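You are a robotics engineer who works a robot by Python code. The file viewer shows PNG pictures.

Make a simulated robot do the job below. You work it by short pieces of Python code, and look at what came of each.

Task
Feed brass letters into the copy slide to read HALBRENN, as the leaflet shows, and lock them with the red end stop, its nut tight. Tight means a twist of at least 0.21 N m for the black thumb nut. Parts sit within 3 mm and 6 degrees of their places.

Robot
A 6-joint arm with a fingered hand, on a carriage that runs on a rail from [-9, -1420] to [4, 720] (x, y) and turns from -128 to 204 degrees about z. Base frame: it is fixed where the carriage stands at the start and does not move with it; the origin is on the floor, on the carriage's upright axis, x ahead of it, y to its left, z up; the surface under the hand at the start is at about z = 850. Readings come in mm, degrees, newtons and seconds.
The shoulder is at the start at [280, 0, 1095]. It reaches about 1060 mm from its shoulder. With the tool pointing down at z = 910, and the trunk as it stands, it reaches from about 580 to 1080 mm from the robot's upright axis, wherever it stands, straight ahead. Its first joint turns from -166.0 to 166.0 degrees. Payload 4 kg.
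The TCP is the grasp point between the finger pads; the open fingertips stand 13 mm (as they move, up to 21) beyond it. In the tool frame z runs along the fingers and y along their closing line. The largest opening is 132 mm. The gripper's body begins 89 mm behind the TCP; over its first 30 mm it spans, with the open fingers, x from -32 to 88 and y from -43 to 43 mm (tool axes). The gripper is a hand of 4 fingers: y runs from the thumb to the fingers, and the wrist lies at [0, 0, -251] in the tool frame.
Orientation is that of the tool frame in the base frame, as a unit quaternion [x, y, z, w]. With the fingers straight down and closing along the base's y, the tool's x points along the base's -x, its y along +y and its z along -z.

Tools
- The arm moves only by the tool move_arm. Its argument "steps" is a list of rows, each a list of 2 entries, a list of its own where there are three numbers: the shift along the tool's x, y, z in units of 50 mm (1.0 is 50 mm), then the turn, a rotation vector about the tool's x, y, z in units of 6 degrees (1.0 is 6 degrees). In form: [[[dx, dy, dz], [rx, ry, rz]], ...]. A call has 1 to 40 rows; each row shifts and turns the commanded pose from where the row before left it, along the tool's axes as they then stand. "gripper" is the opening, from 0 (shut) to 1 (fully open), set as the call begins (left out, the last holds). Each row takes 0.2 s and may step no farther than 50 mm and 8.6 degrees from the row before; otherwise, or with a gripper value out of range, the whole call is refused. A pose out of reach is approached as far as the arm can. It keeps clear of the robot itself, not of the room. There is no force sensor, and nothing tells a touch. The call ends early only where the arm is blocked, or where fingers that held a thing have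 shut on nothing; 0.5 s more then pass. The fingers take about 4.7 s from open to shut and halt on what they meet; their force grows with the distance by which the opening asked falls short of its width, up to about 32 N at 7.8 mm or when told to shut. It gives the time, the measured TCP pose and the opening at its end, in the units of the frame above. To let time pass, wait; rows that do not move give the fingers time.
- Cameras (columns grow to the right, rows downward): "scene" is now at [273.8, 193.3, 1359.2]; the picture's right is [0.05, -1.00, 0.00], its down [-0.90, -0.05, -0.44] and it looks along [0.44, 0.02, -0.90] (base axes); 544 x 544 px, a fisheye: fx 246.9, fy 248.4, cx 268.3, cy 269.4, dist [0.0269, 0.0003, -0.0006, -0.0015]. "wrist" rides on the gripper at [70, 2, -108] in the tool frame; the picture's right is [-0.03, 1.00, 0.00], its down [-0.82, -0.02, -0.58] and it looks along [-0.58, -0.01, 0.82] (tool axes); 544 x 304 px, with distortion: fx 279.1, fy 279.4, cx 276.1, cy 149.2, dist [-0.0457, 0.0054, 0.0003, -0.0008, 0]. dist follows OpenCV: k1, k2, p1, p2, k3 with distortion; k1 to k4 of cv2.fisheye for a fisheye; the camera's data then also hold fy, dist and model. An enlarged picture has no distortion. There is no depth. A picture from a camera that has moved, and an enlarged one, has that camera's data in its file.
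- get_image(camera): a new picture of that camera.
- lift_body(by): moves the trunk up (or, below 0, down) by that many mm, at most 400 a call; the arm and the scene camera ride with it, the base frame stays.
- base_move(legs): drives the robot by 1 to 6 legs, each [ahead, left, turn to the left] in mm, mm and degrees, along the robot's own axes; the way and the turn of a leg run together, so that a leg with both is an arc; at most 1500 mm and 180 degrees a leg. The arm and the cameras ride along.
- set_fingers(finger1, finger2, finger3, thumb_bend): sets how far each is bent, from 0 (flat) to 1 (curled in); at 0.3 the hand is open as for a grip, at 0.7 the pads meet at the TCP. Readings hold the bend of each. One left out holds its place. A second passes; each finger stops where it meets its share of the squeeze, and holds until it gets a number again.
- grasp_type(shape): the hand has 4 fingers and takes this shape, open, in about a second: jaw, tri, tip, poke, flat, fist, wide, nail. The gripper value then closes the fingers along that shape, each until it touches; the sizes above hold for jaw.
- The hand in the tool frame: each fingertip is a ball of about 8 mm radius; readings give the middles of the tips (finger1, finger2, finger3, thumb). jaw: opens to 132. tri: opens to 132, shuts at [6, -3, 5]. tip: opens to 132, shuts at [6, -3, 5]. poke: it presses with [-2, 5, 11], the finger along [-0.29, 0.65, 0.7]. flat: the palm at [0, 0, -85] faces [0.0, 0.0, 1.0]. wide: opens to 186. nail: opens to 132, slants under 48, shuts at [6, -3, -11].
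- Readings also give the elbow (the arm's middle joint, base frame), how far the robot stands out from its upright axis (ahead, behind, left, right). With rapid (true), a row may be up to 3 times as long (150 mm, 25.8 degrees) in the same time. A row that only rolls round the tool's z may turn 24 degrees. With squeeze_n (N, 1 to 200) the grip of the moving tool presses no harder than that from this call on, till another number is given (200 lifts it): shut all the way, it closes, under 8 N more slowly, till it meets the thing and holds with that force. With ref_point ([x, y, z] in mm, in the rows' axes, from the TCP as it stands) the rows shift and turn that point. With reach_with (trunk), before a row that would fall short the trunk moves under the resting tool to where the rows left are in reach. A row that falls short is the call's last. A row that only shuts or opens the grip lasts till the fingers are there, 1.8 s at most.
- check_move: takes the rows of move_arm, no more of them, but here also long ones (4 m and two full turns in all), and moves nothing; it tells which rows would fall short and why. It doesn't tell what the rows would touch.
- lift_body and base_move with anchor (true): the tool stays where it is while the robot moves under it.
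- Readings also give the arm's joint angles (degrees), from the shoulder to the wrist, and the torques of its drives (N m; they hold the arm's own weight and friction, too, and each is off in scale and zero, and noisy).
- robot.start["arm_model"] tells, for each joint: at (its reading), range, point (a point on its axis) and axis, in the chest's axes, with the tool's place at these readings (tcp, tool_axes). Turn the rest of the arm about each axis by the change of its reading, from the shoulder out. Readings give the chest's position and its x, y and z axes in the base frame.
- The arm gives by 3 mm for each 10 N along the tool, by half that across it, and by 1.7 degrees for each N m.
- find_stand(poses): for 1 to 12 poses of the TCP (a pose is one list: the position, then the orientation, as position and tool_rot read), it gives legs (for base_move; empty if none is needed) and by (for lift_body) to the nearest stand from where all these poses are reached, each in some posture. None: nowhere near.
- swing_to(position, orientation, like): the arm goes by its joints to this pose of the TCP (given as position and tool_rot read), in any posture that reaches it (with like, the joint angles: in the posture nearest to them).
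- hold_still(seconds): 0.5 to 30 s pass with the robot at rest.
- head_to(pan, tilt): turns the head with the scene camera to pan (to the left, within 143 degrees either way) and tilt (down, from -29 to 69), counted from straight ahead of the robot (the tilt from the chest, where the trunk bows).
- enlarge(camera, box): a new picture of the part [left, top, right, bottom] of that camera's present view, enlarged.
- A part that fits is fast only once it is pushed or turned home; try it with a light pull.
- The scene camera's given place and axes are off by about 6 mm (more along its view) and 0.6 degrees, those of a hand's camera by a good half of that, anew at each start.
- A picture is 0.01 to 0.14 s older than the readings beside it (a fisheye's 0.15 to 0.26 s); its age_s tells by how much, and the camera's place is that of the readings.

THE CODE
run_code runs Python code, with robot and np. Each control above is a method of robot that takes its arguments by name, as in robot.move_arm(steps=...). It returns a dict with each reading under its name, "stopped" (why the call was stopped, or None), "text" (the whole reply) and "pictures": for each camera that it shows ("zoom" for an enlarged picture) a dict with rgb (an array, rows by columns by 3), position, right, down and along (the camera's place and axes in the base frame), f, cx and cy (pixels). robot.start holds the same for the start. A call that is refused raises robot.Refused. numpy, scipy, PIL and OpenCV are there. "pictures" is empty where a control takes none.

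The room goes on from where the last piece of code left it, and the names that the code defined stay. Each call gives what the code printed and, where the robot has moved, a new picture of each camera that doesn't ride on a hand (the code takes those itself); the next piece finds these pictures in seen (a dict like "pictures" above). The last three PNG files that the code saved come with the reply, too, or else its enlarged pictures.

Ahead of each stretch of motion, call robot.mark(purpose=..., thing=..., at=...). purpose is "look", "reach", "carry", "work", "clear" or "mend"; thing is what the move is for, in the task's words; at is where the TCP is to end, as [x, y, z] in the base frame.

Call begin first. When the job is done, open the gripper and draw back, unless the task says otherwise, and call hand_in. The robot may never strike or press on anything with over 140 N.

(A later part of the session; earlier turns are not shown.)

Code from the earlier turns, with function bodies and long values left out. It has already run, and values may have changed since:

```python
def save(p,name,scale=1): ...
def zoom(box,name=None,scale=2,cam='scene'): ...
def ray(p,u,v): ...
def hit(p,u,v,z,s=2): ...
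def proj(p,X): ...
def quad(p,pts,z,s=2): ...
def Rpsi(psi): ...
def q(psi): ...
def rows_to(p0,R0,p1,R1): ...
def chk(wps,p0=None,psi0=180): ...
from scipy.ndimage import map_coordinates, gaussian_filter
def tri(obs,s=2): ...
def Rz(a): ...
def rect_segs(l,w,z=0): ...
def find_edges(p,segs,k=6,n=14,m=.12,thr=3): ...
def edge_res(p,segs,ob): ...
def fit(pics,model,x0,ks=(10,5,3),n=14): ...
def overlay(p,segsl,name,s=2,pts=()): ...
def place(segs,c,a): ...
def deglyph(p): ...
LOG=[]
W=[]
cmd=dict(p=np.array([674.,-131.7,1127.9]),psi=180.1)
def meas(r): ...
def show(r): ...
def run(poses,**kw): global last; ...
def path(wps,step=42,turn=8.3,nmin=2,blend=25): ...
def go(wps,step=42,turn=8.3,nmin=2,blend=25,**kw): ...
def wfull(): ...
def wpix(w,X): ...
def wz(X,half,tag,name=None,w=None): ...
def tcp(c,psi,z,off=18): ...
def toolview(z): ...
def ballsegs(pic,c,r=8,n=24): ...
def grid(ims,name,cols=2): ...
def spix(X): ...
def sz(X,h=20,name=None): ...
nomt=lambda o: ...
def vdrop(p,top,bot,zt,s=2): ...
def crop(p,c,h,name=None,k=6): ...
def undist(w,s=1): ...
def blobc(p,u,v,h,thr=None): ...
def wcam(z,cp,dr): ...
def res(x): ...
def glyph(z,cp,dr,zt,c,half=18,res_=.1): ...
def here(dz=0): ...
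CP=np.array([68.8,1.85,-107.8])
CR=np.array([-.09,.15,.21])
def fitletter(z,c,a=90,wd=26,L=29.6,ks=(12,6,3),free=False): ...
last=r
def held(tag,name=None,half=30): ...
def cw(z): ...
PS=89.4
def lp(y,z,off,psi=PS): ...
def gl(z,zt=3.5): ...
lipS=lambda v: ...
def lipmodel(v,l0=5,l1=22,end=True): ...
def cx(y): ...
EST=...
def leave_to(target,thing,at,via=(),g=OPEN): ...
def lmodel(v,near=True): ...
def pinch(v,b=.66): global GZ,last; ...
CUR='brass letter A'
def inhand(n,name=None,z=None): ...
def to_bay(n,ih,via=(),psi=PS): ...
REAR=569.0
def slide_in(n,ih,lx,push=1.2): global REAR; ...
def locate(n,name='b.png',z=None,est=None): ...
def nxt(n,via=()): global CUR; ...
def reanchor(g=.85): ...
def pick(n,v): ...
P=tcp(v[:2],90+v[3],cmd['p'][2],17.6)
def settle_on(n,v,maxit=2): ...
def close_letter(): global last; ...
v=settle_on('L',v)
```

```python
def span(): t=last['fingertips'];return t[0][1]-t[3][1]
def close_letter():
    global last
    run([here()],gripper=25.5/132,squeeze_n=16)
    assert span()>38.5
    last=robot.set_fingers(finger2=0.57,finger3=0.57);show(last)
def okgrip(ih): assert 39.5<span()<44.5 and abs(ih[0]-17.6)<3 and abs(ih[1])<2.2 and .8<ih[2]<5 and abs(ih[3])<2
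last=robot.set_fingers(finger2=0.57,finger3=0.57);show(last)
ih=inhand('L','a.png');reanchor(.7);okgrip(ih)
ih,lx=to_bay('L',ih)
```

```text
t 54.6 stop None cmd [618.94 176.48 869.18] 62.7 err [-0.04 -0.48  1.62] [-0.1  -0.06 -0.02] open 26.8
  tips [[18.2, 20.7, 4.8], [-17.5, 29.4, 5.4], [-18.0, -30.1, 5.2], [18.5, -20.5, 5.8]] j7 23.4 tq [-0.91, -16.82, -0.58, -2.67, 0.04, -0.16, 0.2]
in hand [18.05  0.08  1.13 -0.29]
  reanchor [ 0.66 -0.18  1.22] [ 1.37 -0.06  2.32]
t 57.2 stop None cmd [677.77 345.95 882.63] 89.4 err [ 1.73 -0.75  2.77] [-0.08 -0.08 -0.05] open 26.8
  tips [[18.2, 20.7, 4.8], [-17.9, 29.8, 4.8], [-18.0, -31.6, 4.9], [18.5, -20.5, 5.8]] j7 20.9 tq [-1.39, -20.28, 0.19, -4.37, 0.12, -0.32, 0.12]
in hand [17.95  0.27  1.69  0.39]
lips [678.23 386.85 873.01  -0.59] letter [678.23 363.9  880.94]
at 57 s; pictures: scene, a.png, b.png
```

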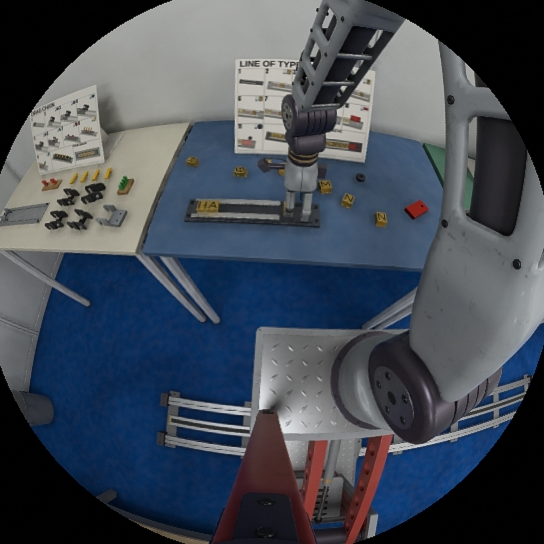

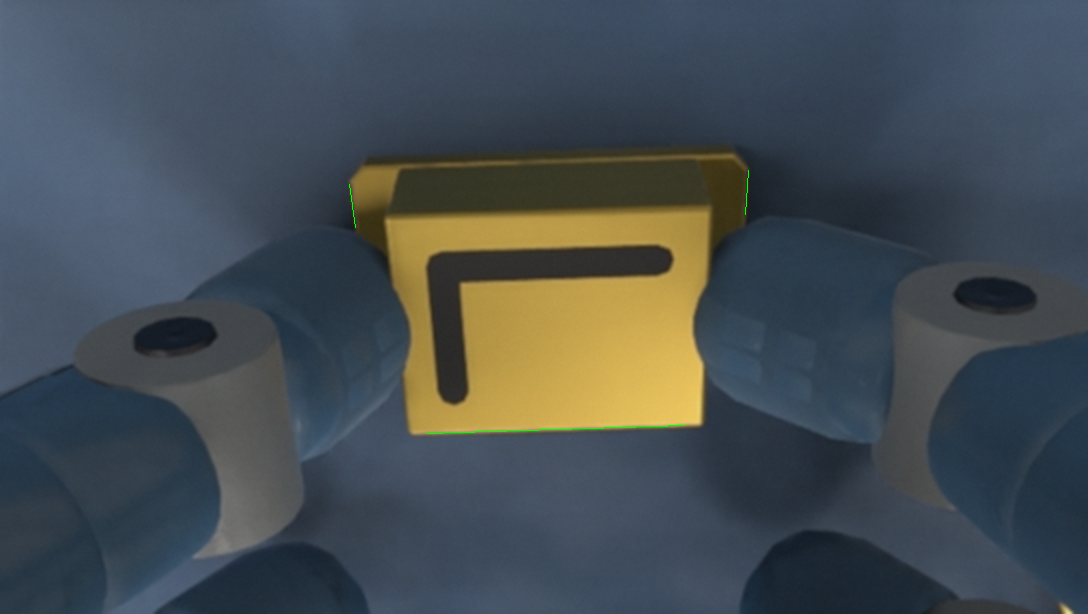

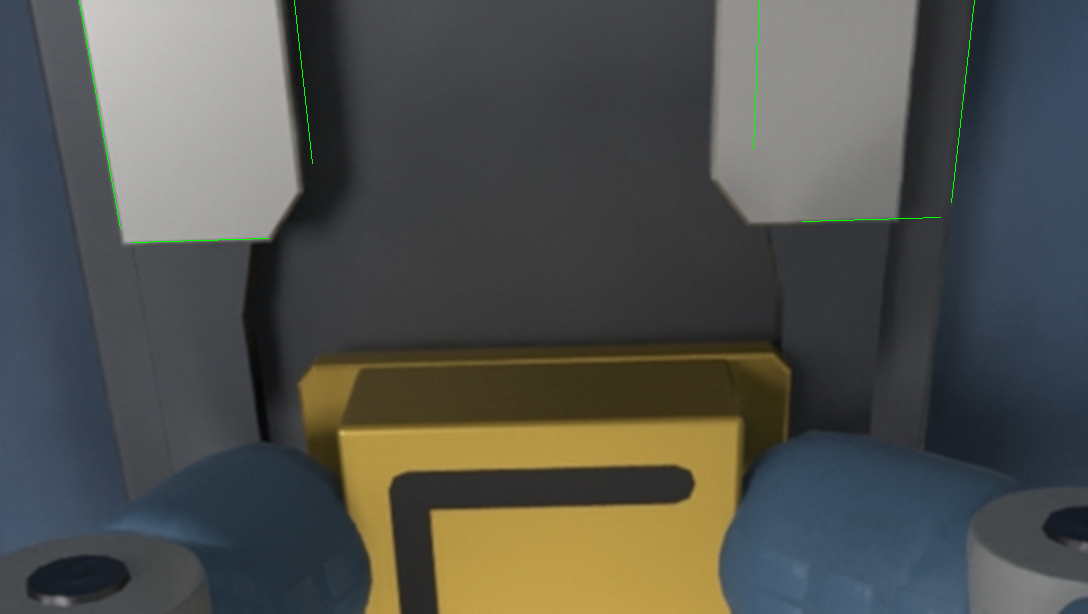

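```python
def lips(name='b.png'):
    m=wz([680,380,868],24,'mouth');c=cw(m);f=m['rgb'].astype(float);g=gaussian_filter(f[...,2],1.0)
    best=None
    gx=np.abs(np.gradient(g,axis=1));gy=np.abs(np.gradient(g,axis=0));gx=gaussian_filter(gx,1.5);gy=gaussian_filter(gy,1.5)
    t=np.linspace(.1,.9,8)[None,:,None];S0=lipmodel([0,0,0,-.62]);P0=S0[:,:1]+(S0[:,1:]-S0[:,:1])*t
    for dx in np.arange(-6,6.1,.4):
        for dz in np.arange(-7,6.1,1.):
            U=proj(c,P0[[0,1,3,4]]+[678.3+dx,385.4,867.6+dz]);sc=np.sqrt(map_coordinates(gx,[U[...,1],U[...,0]],order=1).mean(1)).sum()
            if best is None or sc>best[0]: best=(sc,dx,dz)
    _,dx,dz=best;ds=np.arange(-6,6,.3)
    dy=ds[np.argmax([map_coordinates(gy,proj(c,P0[[2,5]]+[678.3+dx,384.4+d,867.6+dz]).reshape(-1,2).T[::-1],order=1).mean() for d in ds])]
    x=fit([c],lipmodel,[678.3+dx,384.4+dy,867.6+dz,-.62],ks=(6,3))[0];overlay(c,[lipmodel(x)],name);return x
lx=lips();lt=cmd['p']+Rpsi(cmd['psi'])@ih[:3];print(lx,lt,lt[2]-lx[2]-11.7)
def set_down(n,ih,lx):
    lt=cmd['p']+Rpsi(cmd['psi'])@ih[:3];dx=lx[0]-.2-lt[0];h=lt[2]-lx[2]-11.7;assert abs(dx)<5 and 0<h<12
    a=np.array(here())+[dx,.5,-max(h-6,0),0];b=np.array(here())+[dx,2,-h-.3,0]
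    run([a,b]);ih=inhand(n);lx=lips();lt=cmd['p']+Rpsi(cmd['psi'])@ih[:3];print('lips',lx,'letter',lt,'h',lt[2]-lx[2]-11.7);return ih,lx
ih,lx=set_down('L',ih,lx)
```

```text
[676.01 384.98 865.02  -0.57] [678.23 363.9  880.94] 4.215522864887863
t 58.1 stop None cmd [675.35 347.95 878.12] 89.4 err [ 1.85 -0.45  2.98] [ 0.08 -0.08 -0.05] open 27.3
  tips [[18.2, 20.7, 4.8], [-17.9, 29.8, 4.8], [-18.0, -31.6, 4.9], [18.5, -20.5, 5.8]] j7 21.3 tq [-0.55, -19.28, -0.42, -3.22, 0.15, -0.25, 0.14]
in hand [17.89 -0.03  0.91 -0.3 ]
lips [676.39 383.8  865.37  -0.55] letter [675.51 365.84 877.2 ] h 0.12946919503558618
at 58 s; pictures: scene, b.png
```

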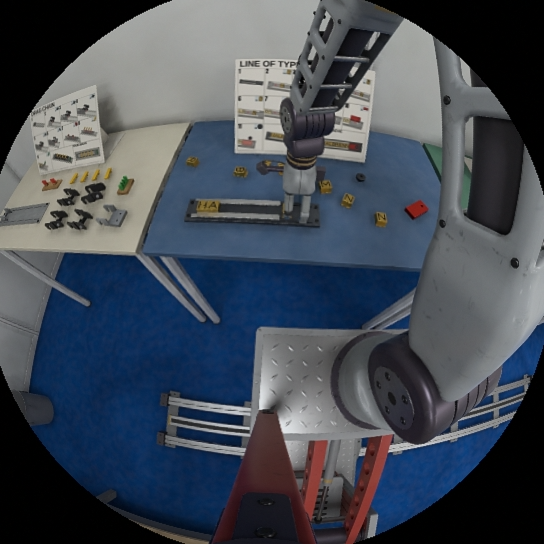

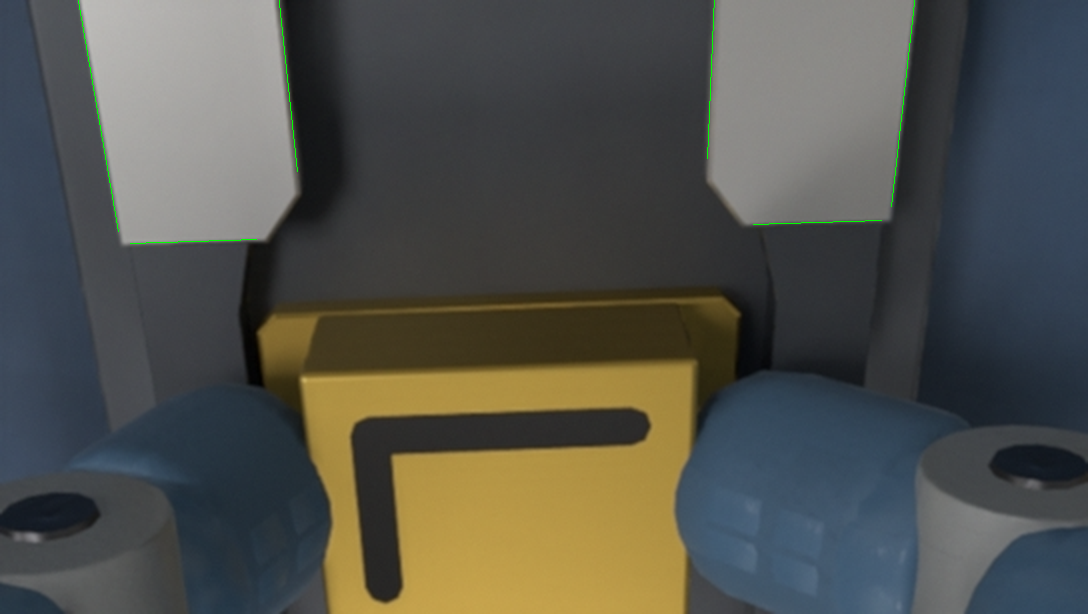

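```python
def slide_in(n,ih,lx,push=1.2):
    global REAR
    wd=EST[n][3]+.8;yc=REAR-wd/2
    h=cmd['p'][2]-ih[2]-lx[2]-11.7;z=cmd['p'][2]-max(h+.3,0);dx=lx[0]-678.25;dy=lx[1]-384.6
    assert abs(dx)<4.5 and h<5 and abs(ih[3])<2.5
    f=lambda y,zz=z:np.array(lp(y,zz,ih))+[dx,dy,0,0]
    robot.mark(purpose='work',thing=CUR,at=f(yc)[:3].tolist())
    ys=[369,374,381,390];end=yc+push
    if end-390>14:
        k=int(np.ceil((end-8-390)/15));ys+=list(np.linspace(390,end-8,k+1)[1:-1])+[end-8,end-3,end]
    else: ys+=[end-3,end]
    run([f(y,z if y<380 else z+.6) for y in ys])
    inhand(n);wz([680,yc+12,875],26,'gap','b.png');REAR-=wd
slide_in('L',ih,lx)
```

```text
t 60.1 stop stopped in row 7: the arm was blocked; the commanded pose is now the measured one cmd [676.52 510.47 878.29] 89.4 err [  -3.12 -148.17    2.01] [-1.62  0.33 -2.24] open 27.6
  tips [[17.6, 23.8, 4.7], [-18.0, 30.9, 3.8], [-18.0, -31.6, 4.9], [16.6, -18.2, 4.5]] j7 29.4 tq [-3.22, -20.44, -0.47, -4.29, 0.85, -0.46, 0.32]
Traceback (most recent call last):
  File "code44", line 15, in <module>
    slide_in('L',ih,lx)
    ~~~~~~~~^^^^^^^^^^^
  File "code44", line 13, in slide_in
    run([f(y,z if y<380 else z+.6) for y in ys])
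    ~~~^^^^^^^^^^^^^^^^^^^^^^^^^^^^^^^^^^^^^^^^^
  File "code9", line 29, in run
    if r['stopped']: raise RuntimeError(r['text'])
                     ^^^^^^^^^^^^^^^^^^^^^^^^^^^^^
RuntimeError: time: 60.1
position: [673.4, 362.3, 880.3]
tool_rot: [0.724, 0.689, -0.012, 0.008]
opening: 27.6
shape: fingers
bend: [0.6, 0.56, 0.56, 0.63]
fingertips: [[17.6, 23.8, 4.7], [-18.0, 30.9, 3.8], [-18.0, -31.6, 4.9], [16.6, -18.2, 4.5]]
joint angles: [-24.0, 27.3, 0.0, 126.8, -3.1, 26.9, 29.4]
joint torques: [-3.22, -20.44, -0.47, -4.29, 0.85, -0.46, 0.32]
elbow: [491.1, 291.6, 1453.5]
joints allow a turn about the tool's z of: [140.0, -200.0]
trunk travel left (down, up): [-410.0, 218.0]
robot x, y, heading: [0.0, 196.2, -0.1]
stands out: [736.0, 300.0, 754.0, 1847.0]
chest position: [281.1, 195.9, 1093.6]
chest axes: [[1.0, -0.0021, 0.0], [0.0021, 1.0, 0.0002], [0.0, -0.0002, 1.0]]
head pan, tilt: [3.0, 64.1]
stopped in row 7: the arm was blocked; the commanded pose is now the measured one
at 60 s; pictures: scene
```

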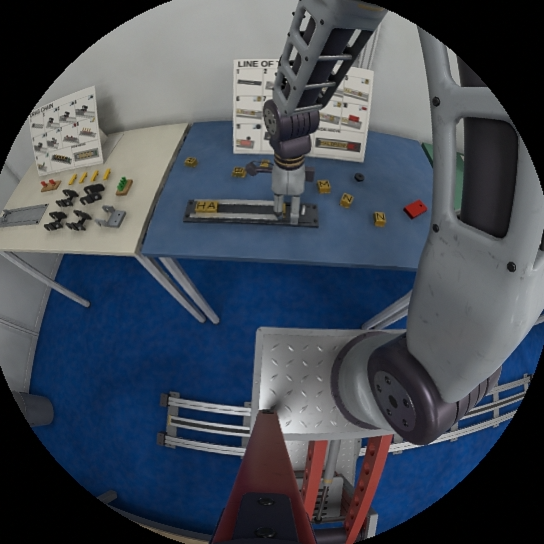

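```python
p,Rm=meas(last);cmd['p']=p-[-.7,-.3,.4];cmd['psi']=float(np.degrees(np.arctan2(Rm[1,0],Rm[0,0])));print(cmd)
SCN=robot.get_image(camera='scene')['pictures']['scene'];print(SCN['position'],SCN['right'])
w=wfull();save(w,'a.png',2);m=wz([678,384,872],24,'jam','b.png',w);sj=sz([680,380,870],22,'c.png')
```

```text
{'p': array([674.1, 362.6, 879.9]), 'psi': 87.16618683083493}
[ 275.8  389.4 1359.2] [ 0.05 -1.   -0.  ]
at 60 s; pictures: a.png, b.png, c.png
```

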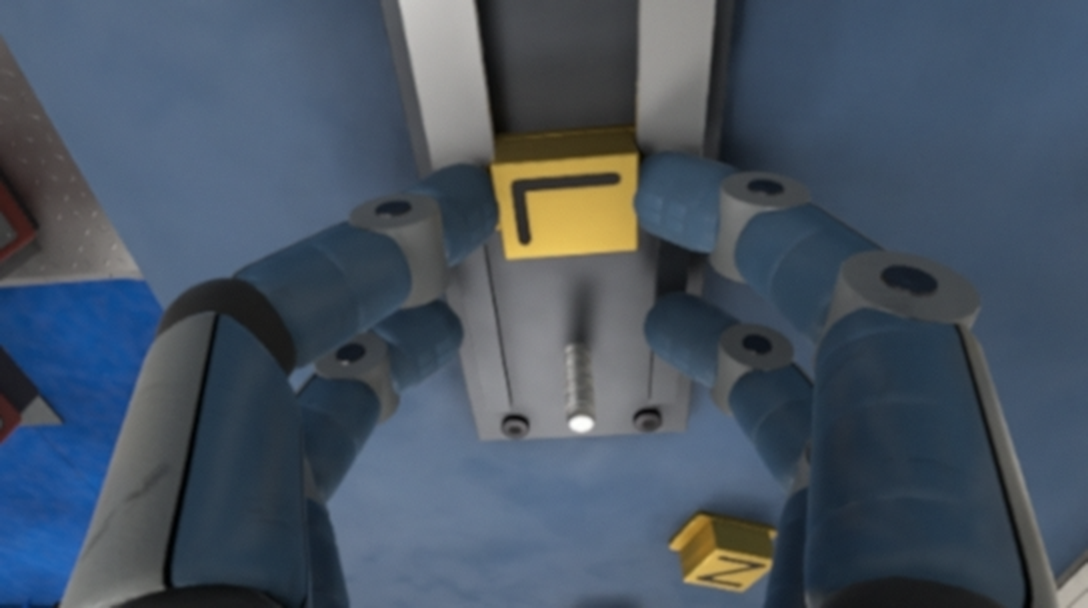

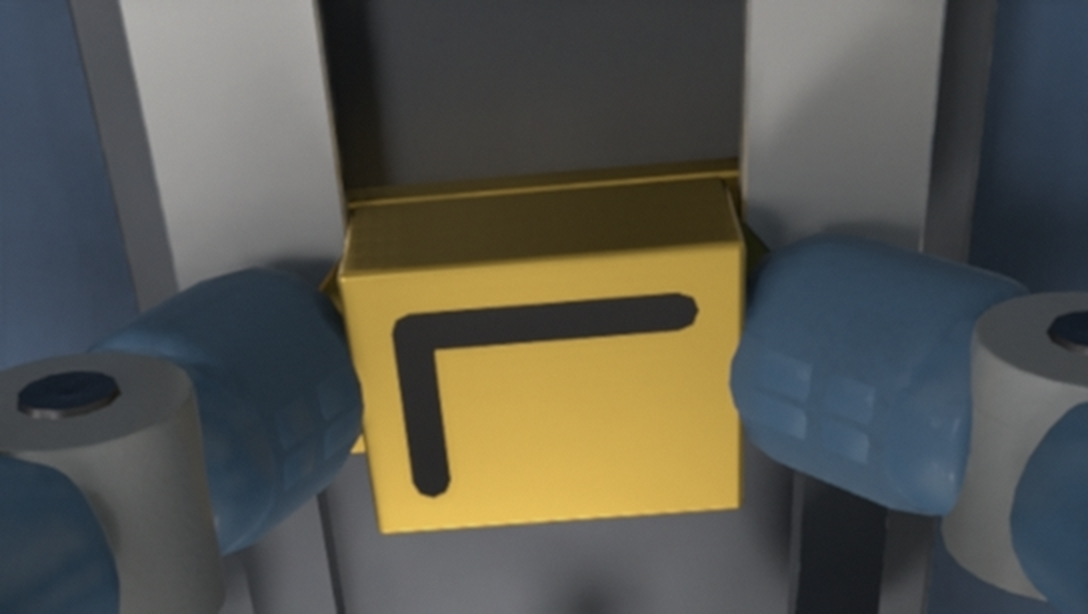

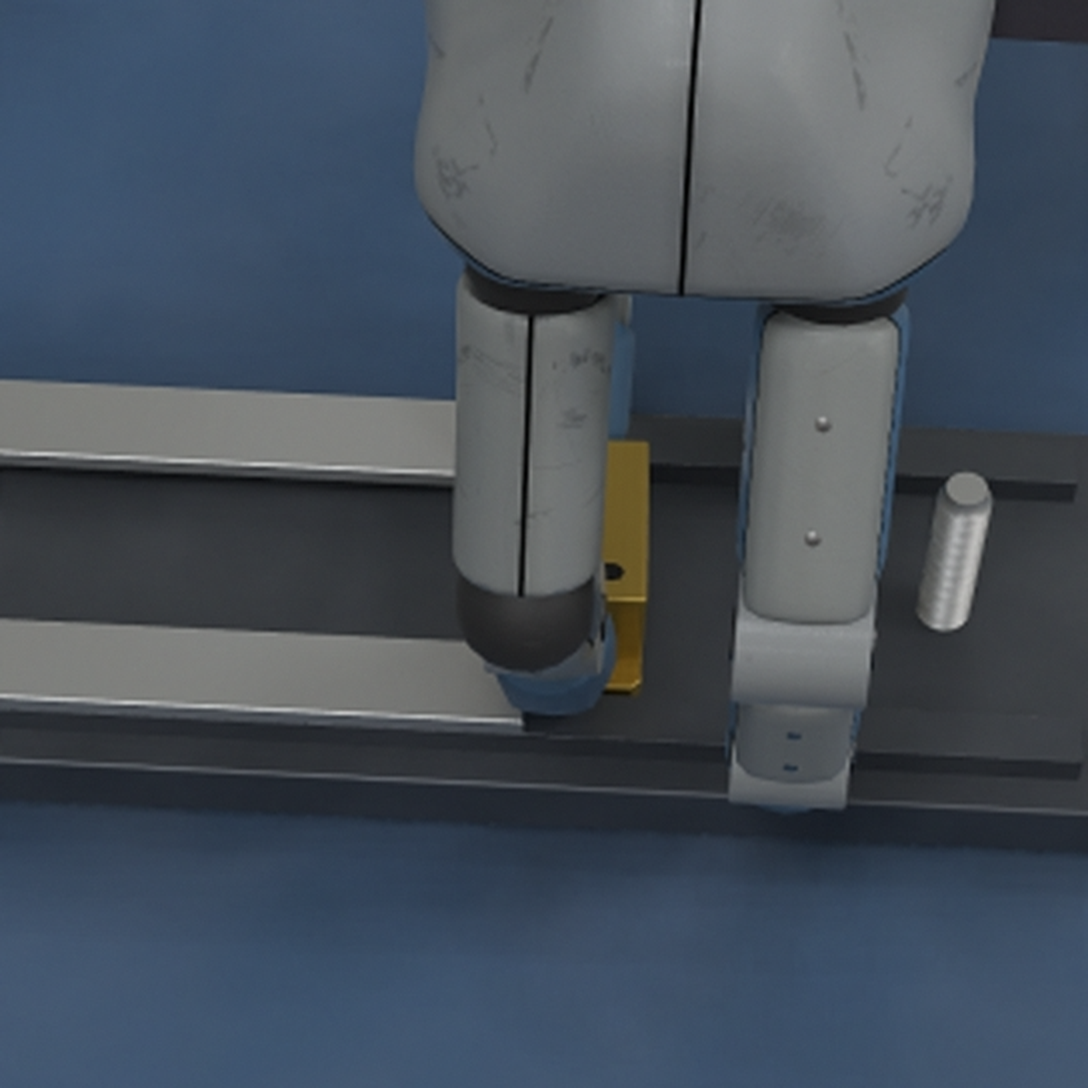

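```python
def run(poses,R0=None,**kw):
    global last
    rows=[];p0=cmd['p'].copy();R0=Rpsi(cmd['psi']) if R0 is None else R0
    for P in poses:
        rows+=rows_to(p0,R0,P[:3],Rpsi(P[3]));p0=np.array(P[:3],float);a0=float(P[3]);R0=Rpsi(a0)
    r=robot.move_arm(steps=rows,**kw);cmd['p']=p0;cmd['psi']=a0;last=r
    LOG.append((p0.copy(),a0,{k:v for k,v in r.items() if k!='pictures'}));show(r)
    if r['stopped']: raise RuntimeError(r['stopped'])
    return r
robot.mark(purpose='mend',thing='brass letter L',at=[677.7,361.5,883.5])
run([[674.3,361.3,880,87.5],[675.5,361.3,881,88.4],[677.7,361.5,883.5,PS]],R0=Rm,gripper=44/132)
def inslot(n,name='b.png',g=(17.6,0,3.5)):
    z=held(n+'slot');t=wcam(z,CP,CR);wd=EST[n][3]
    mod=lambda v:place(rect_segs(wd,29.7),v[:3],v[3])
    v=fit([t],lambda v:mod([v[0],v[1],g[2],v[2]])[1:],[g[0],g[1],0],ks=(14,8,4),n=24)[0];v=fit([t],mod,[v[0],v[1],g[2],v[2]],ks=(4,3),n=24)[0]
    overlay(t,[mod(v)],name);print('in slot',v);return v
v=inslot('L');reanchor(0);save(wfull(),'a.png',2)
```

```text
t 61.9 stop None cmd [677.7 361.5 883.5] 89.4 err [ 0.3 -1.7  0.7] [0.08 0.08 0.11] open 44.7
  tips [[17.8, 29.6, 5.1], [-18.0, 30.9, 3.8], [-18.0, -31.6, 4.9], [19.4, -30.1, 5.4]] j7 23.0 tq [-1.42, -20.44, -0.76, -4.44, 0.06, -0.13, 0.06]
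in slot [16.   -2.32  4.94 -1.2 ]
  reanchor [ 1.  -1.4  0.3] [ 1.77 -1.18  1.9 ]
at 62 s; pictures: scene, b.png, a.png
```

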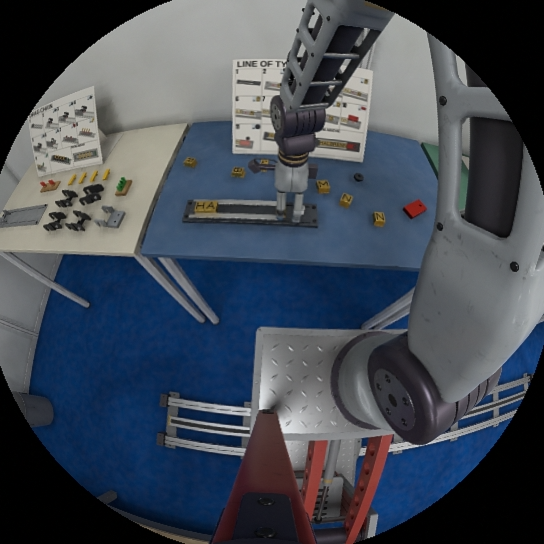

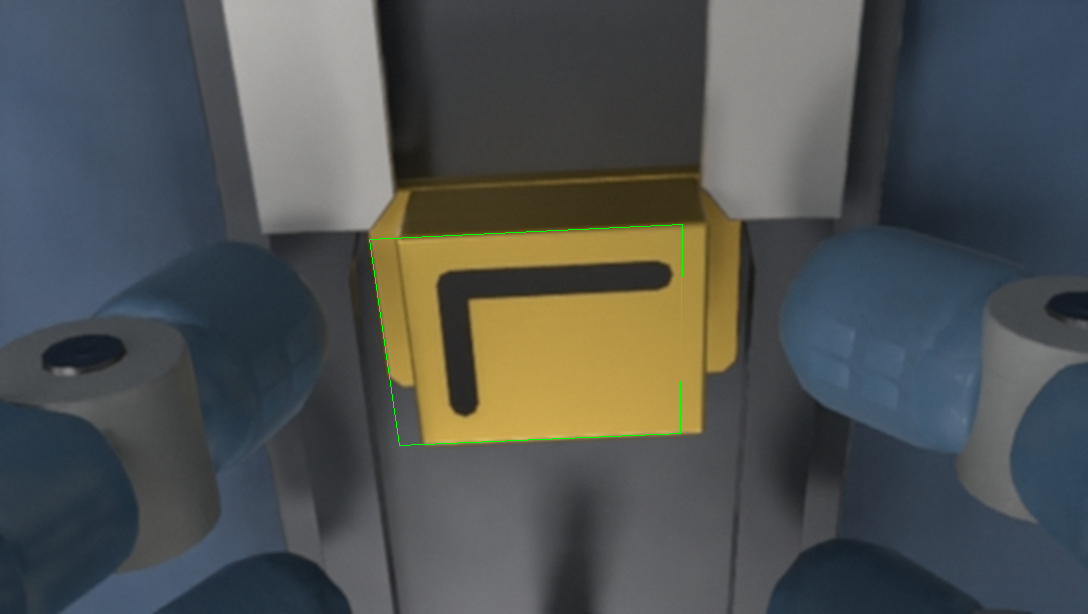

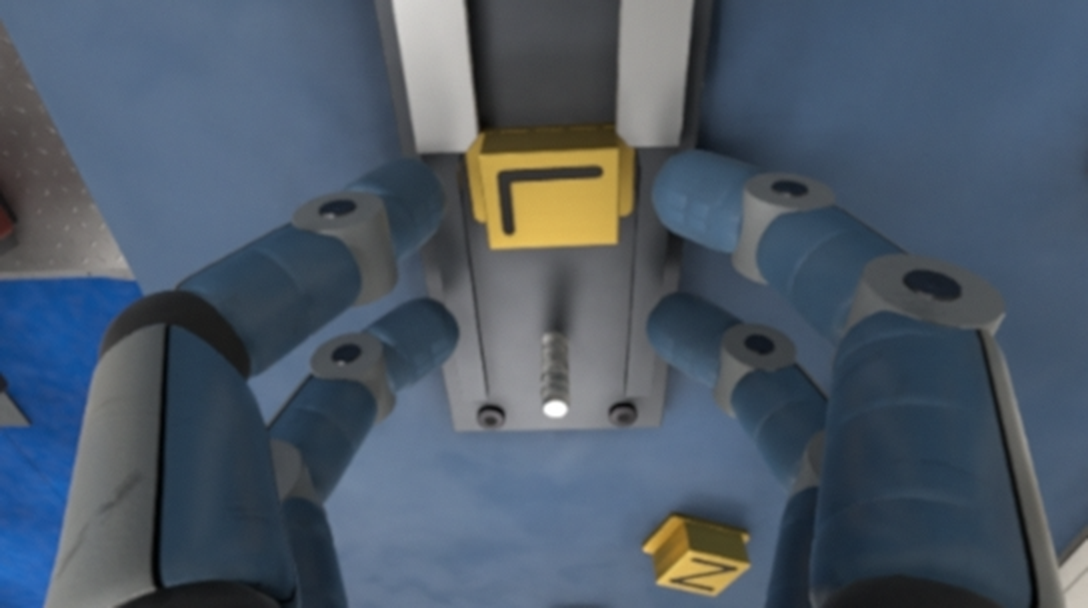

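```python
z=W[-1];t=wcam(z,CP,CR);lx=lips();tl=Rpsi(cmd['psi']).T@(lx[:3]-cmd['p']);print(lx,tl)
print(quad(t,[(398,238),(706,224),(702,433),(423,443)],tl[2]-11.7))
```

```text
[677.51 385.06 866.57  -0.62] [23.56 -0.44 16.93]
(array([15.93,  0.11,  5.23]), np.float64(22.5), np.float64(29.3), np.float64(-0.9), np.float64(179.2))
at 62 s; pictures: b.png
```

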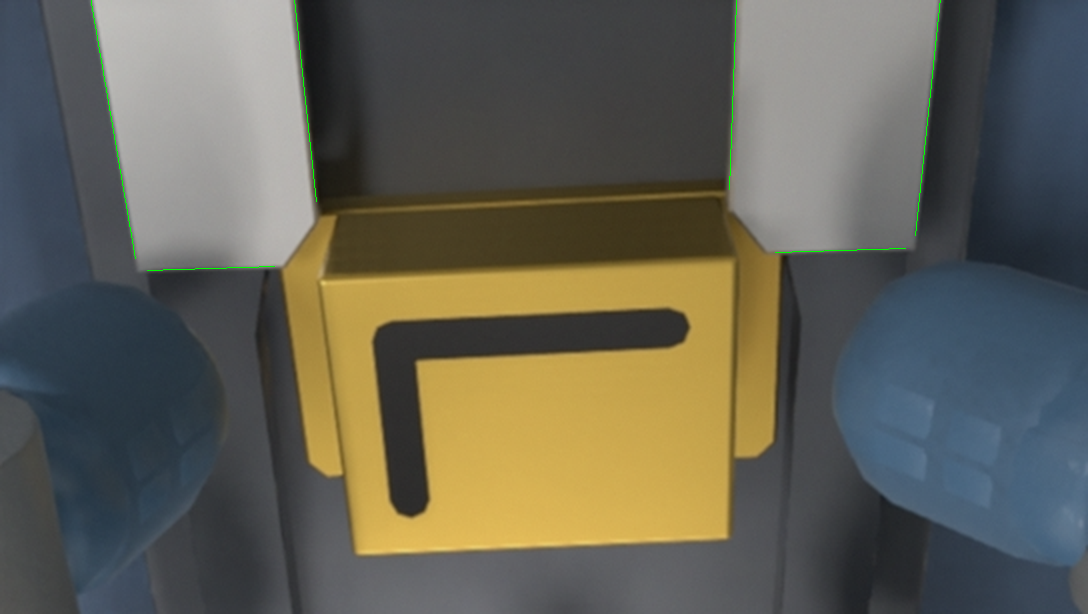

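```python
def close_letter(P=None):
    global last
    run([P or here()],gripper=25.5/132,squeeze_n=16)
    assert span()>38.5
    last=robot.set_fingers(finger2=0.53,finger3=0.53);show(last)
P=here(-1.8);P[0]-=.3;close_letter(P)
lx=lips('a.png');tl=Rpsi(cmd['psi']).T@(lx[:3]-cmd['p']);print(lx,tl);assert tl[2]>14.1
ih=np.array([16,0.1,tl[2]-11.7,-.8])
P=np.array(here());run([P+[0,d,0,0] for d in (3,7,12)]);held('x','b.png');
```

```text
t 62.6 stop None cmd [677.4 361.5 881.7] 89.4 err [-0.  -1.2  0.6] [0.   0.16 0.11] open 31.7
  tips [[18.2, 23.7, 4.8], [-17.7, 23.6, 4.9], [-17.7, -24.9, 5.8], [18.8, -23.9, 4.6]] j7 23.0 tq [-0.81, -20.96, -0.49, -4.08, 0.04, -0.17, 0.18]
t 63.5 stop None cmd [677.4 361.5 881.7] 89.4 err [ 0.1 -1.2  0.5] [0.08 0.08 0.11] open 28.4
  tips [[18.3, 21.8, 4.9], [-18.0, 35.9, 4.8], [-17.9, -36.2, 5.0], [19.1, -22.0, 5.3]] j7 23.0 tq [-1.44, -21.4, -0.42, -4.07, 0.06, -0.06, 0.11]
[677.24 385.18 867.58  -0.6 ] [23.67 -0.41 14.12]
t 64.5 stop None cmd [677.4 373.5 881.7] 89.4 err [-0.9 -1.2  0.5] [0.08 0.08 0.11] open 28.4
  tips [[18.3, 21.8, 4.9], [-18.0, 35.9, 4.8], [-17.9, -36.2, 5.0], [19.1, -22.0, 5.3]] j7 24.7 tq [-1.28, -20.56, 0.01, -4.67, 0.16, -0.06, 0.17]
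at 65 s; pictures: scene, a.png, b.png
```

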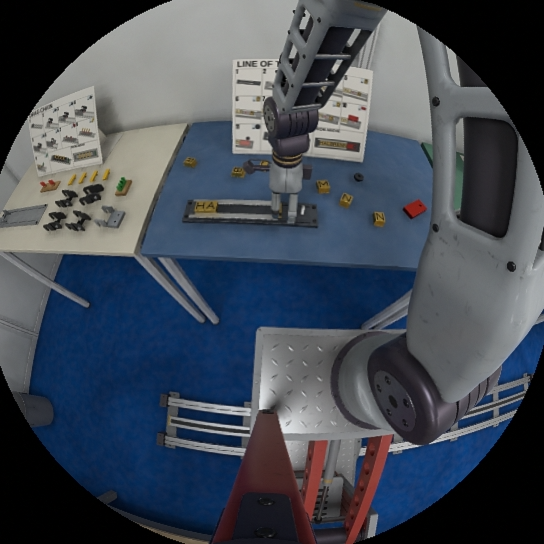

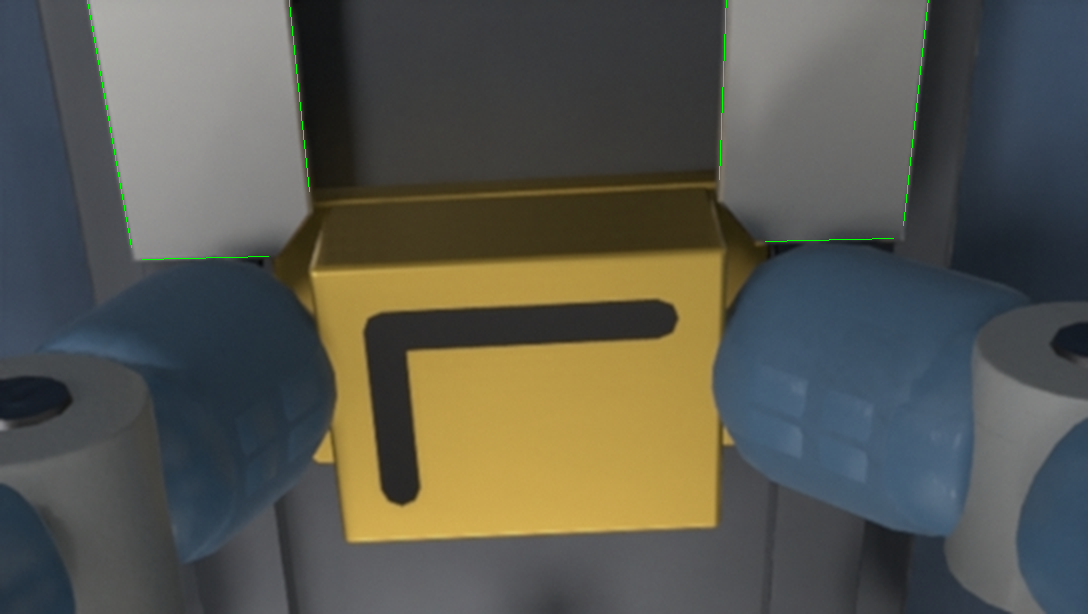

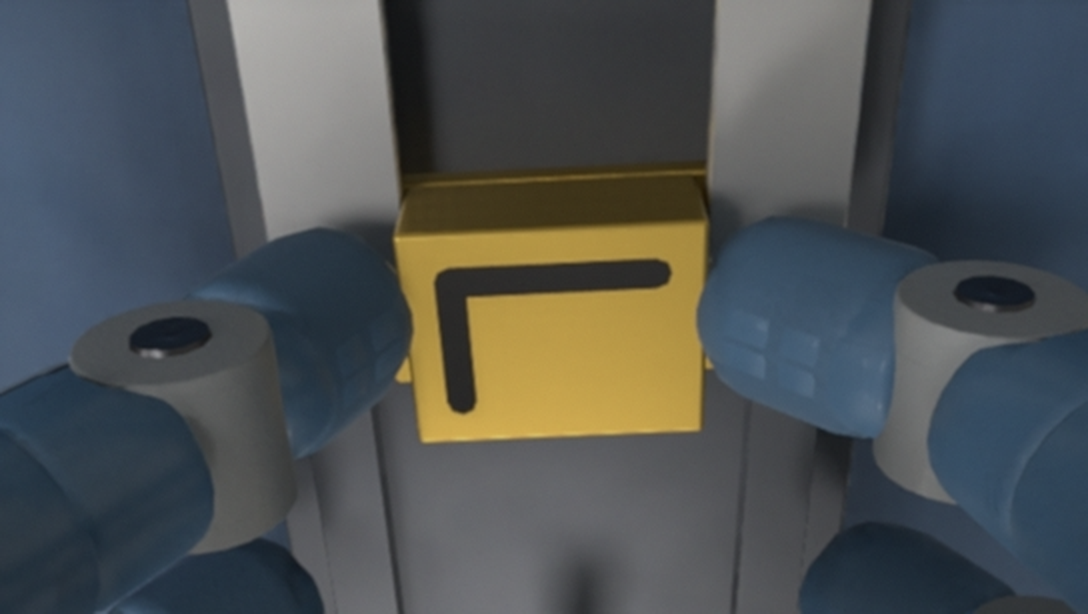

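```python
REAR=539.8
def slide_home(n,ih,lx,push=1.0):
    global REAR
    wd=EST[n][3]+.8;yc=REAR-wd/2;dy=lx[1]-384.6
    P=np.array(here());y0=P[1]+ih[0];end=yc+push+dy;D=end-y0
    f=lambda d:P+[.005*d,d,0,0]
    robot.mark(purpose='work',thing=CUR,at=f(D)[:3].tolist())
    if D>22:
        k=int(np.ceil((D-15)/14));ds=list(np.linspace(7,D-8,k+1))+[D-3,D]
    else: ds=[D*.4,D*.8,D]
    run([f(d) for d in ds])
    wz([680,yc+12,875],26,'gap','b.png');REAR-=wd
slide_home('L',ih,lx)
```

```text
t 67.2 stop None cmd [678.1  513.73 881.7 ] 89.4 err [-1.1   0.37  0.3 ] [ 0.    0.16 -0.05] open 28.4
  tips [[18.3, 21.8, 4.9], [-18.0, 35.9, 4.8], [-17.9, -36.2, 5.0], [19.1, -22.0, 5.3]] j7 39.3 tq [-1.37, -24.54, -0.48, -5.34, 0.29, -0.27, 0.07]
at 67 s; pictures: scene, b.png
```

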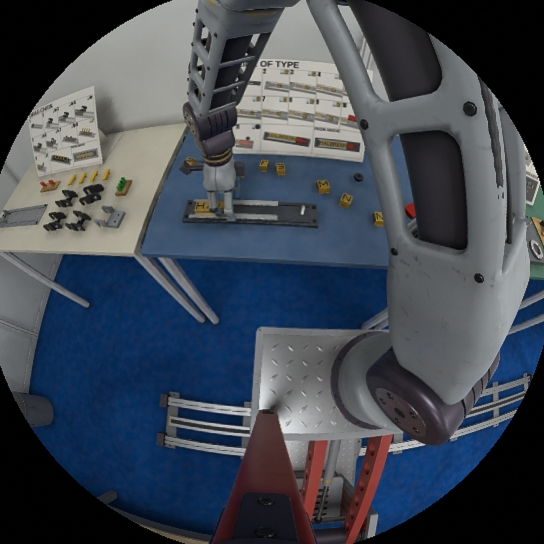

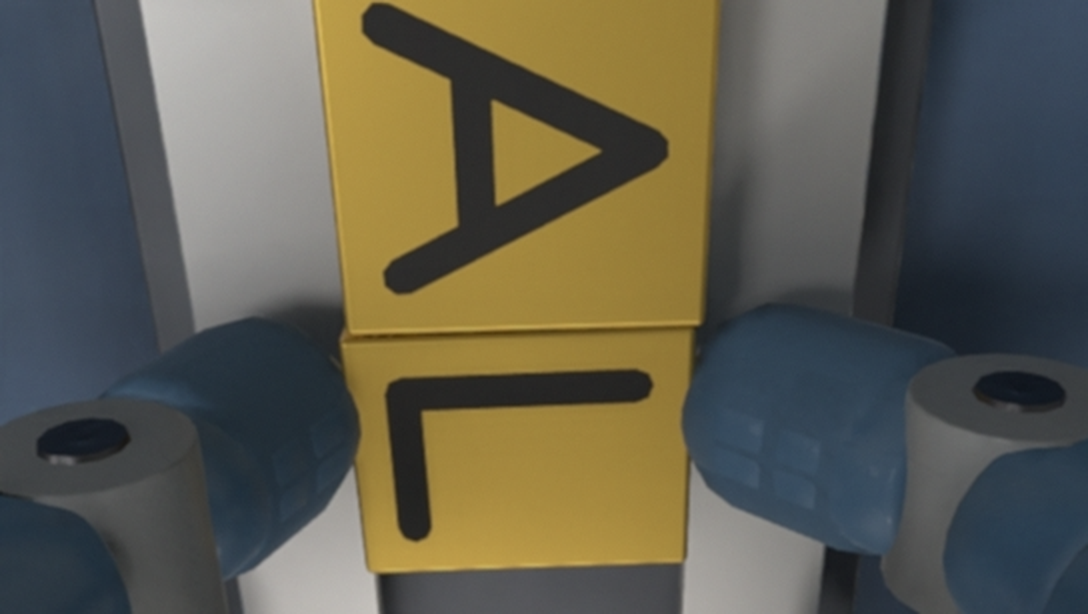

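```python
EST['B']=(824.5,507,-99.9,24.7)
def settle_on(n,v,maxit=2):
    for i in range(maxit+1):
        v=locate(n,est=(v[0],v[1],v[3],EST[n][3]));t=Rpsi(cmd['psi']).T@(v[:3]-cmd['p']);print('  tool',t)
        if abs(t[0]-17.4)<1.9 and abs(t[1])<1.4 and 3.2<t[2]<4.8: return v
        if i<maxit: run([tcp(v[:2],90+v[3],v[2]+4,17.4)])
    raise RuntimeError('not settled')
def descend(n,v):
    gz=v[2]+4.0;EST[n]=(v[0],v[1],v[3],v[4])
    go([tcp(v[:2],90+v[3],gz+12,17.4),tcp(v[:2],90+v[3],gz,17.4)],step=14,gripper=39/132)
v=nxt('B');reanchor(0);descend('B',v)
for i in range(3):
    v=locate('B');print(Rpsi(cmd['psi']).T@(v[:3]-cmd['p']))
```

```text
t 69.3 stop None cmd [678.1  513.73 903.7 ] 89.4 err [-1.1  -0.13  1.4 ] [0.08 0.08 0.11] open 45.9
  tips [[18.2, 31.4, 4.9], [-18.6, 30.5, 4.8], [-17.6, -31.4, 5.1], [18.5, -31.7, 4.2]] j7 39.2 tq [-1.18, -23.23, -0.95, -5.13, -0.01, 0.01, 0.15]
t 72.7 stop None cmd [806.77 510.09 903.  ] -9.9 err [-1.17 -0.89  1.2 ] [0.47 0.07 0.03] open 46.0
  tips [[18.2, 31.4, 4.9], [-18.6, 30.5, 4.8], [-17.6, -31.4, 5.1], [18.5, -31.7, 4.2]] j7 130.1 tq [-1.58, -28.24, -0.1, -6.09, -0.07, -0.23, 0.1]
B [ 823.92  504.69  866.68 -100.01   24.26]
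  reanchor [-0.47 -0.59  0.8 ] [ 1.22 -0.19  1.1 ]
t 74.1 stop None cmd [806.79 507.71 870.68] -10.0 err [ 0.31 -0.31  0.22] [0.35 0.08 0.26] open 39.4
  tips [[17.8, 26.8, 5.1], [-18.0, 27.2, 5.2], [-17.7, -26.8, 4.7], [19.9, -26.2, 4.9]] j7 129.7 tq [-1.53, -29.24, -0.09, -6.1, -0.05, -0.15, 0.16]
B [ 822.99  505.39  868.43 -100.27   24.27]
[16.36 -0.53  2.24]
B [ 822.98  505.39  868.42 -100.3    24.27]
[16.35 -0.53  2.26]
B [ 822.99  505.39  868.43 -100.28   24.28]
[16.36 -0.53  2.24]
at 74 s; pictures: scene, b.png
```

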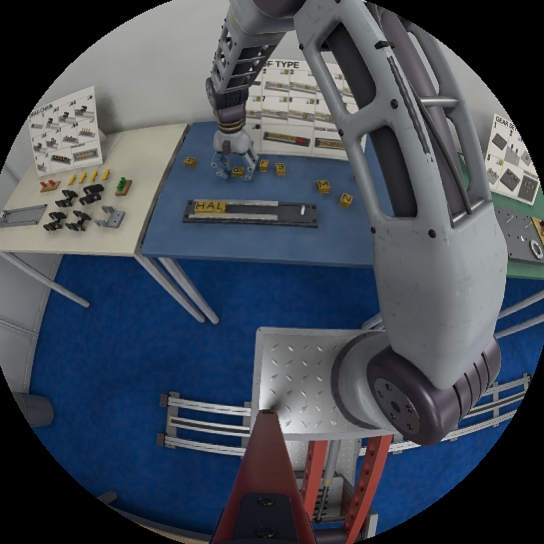

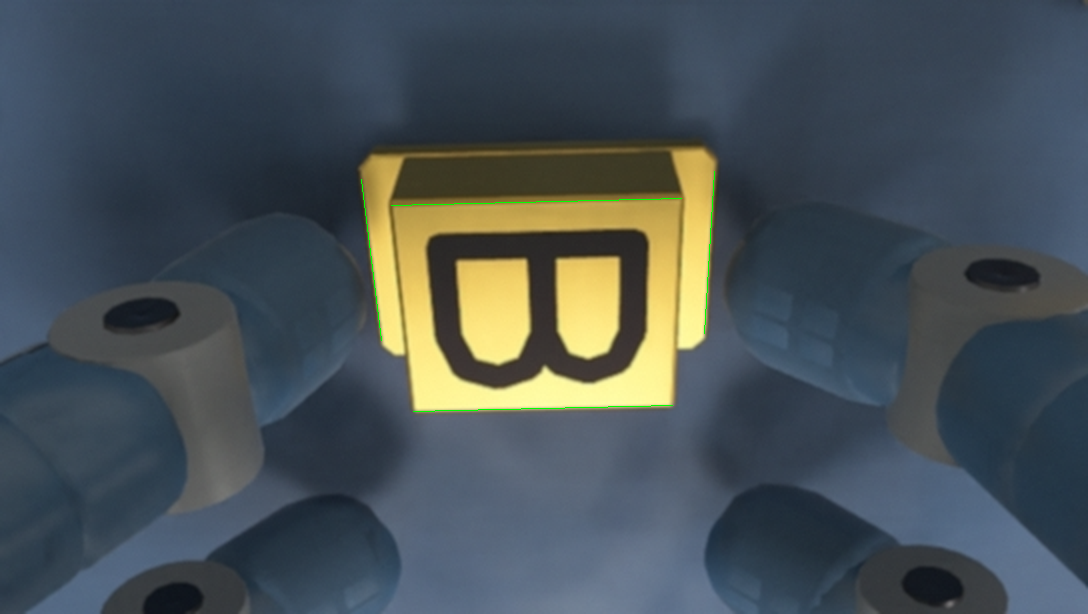

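```python
def zread():
    w=wfull();return (last['position'][2]+w['position'][2]-108+.3)/2
print(zread())
P=tcp(v[:2],90+v[3],cmd['p'][2]+872.8-zread(),17.2);print(P)
close_letter(P);ih=inhand('B','a.png');print(zread(),span())
```

```text
870.7499999999999
[np.float64(806.0662920177699), np.float64(508.4592100014593), np.float64(872.726076717168), np.float64(-10.281897415386652)]
t 74.7 stop None cmd [806.07 508.46 872.73] -10.3 err [-0.47 -1.76  1.77] [0.48 0.19 0.07] open 30.1
  tips [[18.5, 22.6, 5.6], [-18.6, 21.6, 5.0], [-17.8, -22.8, 5.0], [19.3, -23.5, 5.1]] j7 130.2 tq [-1.07, -28.42, -0.68, -6.49, -0.06, -0.11, 0.13]
t 75.6 stop None cmd [806.07 508.46 872.73] -10.3 err [-0.47 -1.86  1.47] [0.48 0.19 0.07] open 26.1
  tips [[17.8, 19.7, 5.3], [-17.4, 35.5, 6.0], [-18.2, -35.3, 5.6], [18.8, -20.9, 4.8]] j7 130.2 tq [-0.76, -29.38, -0.62, -6.34, 0.02, -0.13, 0.17]
in hand [18.35 -0.76  2.67 -0.12]
873.65 40.599999999999994
at 76 s; pictures: scene, a.png
```

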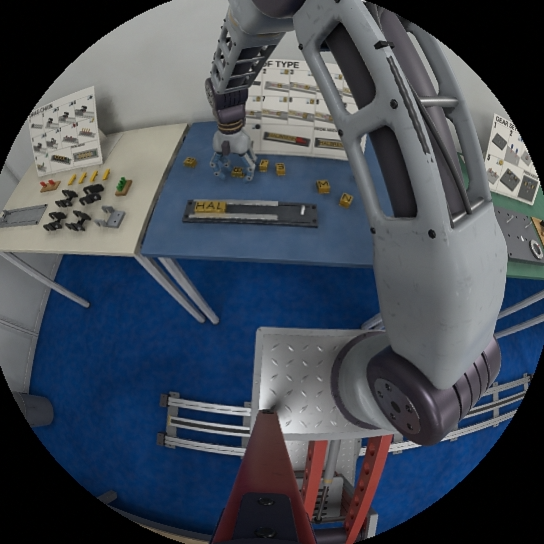

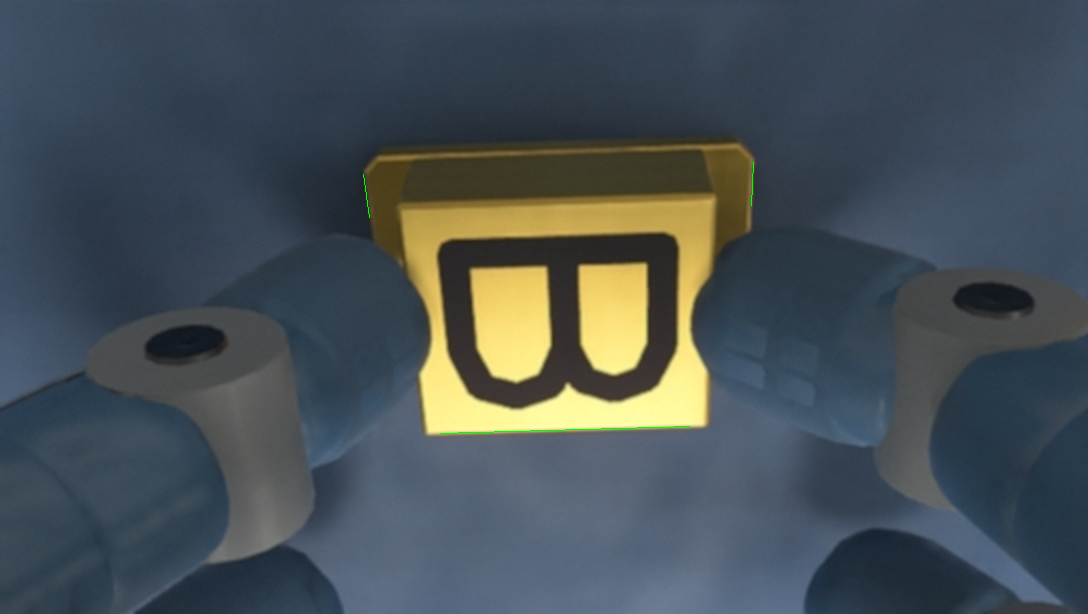

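```python
def to_bay(n,ih,via=(),psi=PS):
    robot.mark(purpose='carry',thing=CUR,at=lp(366,882,ih)[:3])
    up=here();up[2]=918
    go([up,*via,lp(363,922,ih,psi),lp(363,890.5+ih[2]-3,ih,psi)],step=32,blend=18)
    assert span()>38.5
    ih=inhand(n,'a.png');lx=lips();lt=cmd['p']+Rpsi(cmd['psi'])@ih[:3];print('lips',lx,'letter',lt,'h',lt[2]-lx[2]-11.7,zread());return ih,lx
okgrip(ih);ih,lx=to_bay('B',ih);okgrip(ih);ih,lx=set_down('B',ih,lx);print('clear',cmd['p'][2]-lx[2],zread())
```

```text
t 79.5 stop None cmd [678.6  344.64 890.17] 89.4 err [-0.5  -0.44 -0.17] [ 0.08  0.08 -0.21] open 26.5
  tips [[17.8, 19.7, 5.3], [-17.4, 35.5, 6.0], [-17.8, -35.9, 5.5], [18.3, -21.9, 5.6]] j7 20.8 tq [-1.04, -20.34, -0.59, -3.84, 0.04, -0.13, 0.19]
in hand [18.15 -0.61  3.13  0.63]
lips [678.68 385.14 868.04  -0.53] letter [678.18 362.8  887.04] h 7.291211889859188 890.3
t 80.4 stop None cmd [678.9  346.64 882.57] 89.4 err [-1.4  -1.14  0.83] [ 0.24  0.24 -0.29] open 26.5
  tips [[17.8, 19.7, 5.3], [-17.4, 35.5, 6.0], [-17.8, -35.9, 5.5], [19.3, -20.8, 4.5]] j7 20.8 tq [-1.45, -20.57, -0.5, -4.02, 0.14, -0.04, 0.06]
in hand [17.67 -1.    3.18  0.01]
lips [679.21 386.14 867.84  -0.5 ] letter [678.09 364.32 879.39] h -0.1545276484407161
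clear 14.729362939027396 883.3
at 80 s; pictures: scene, a.png, b.png
```

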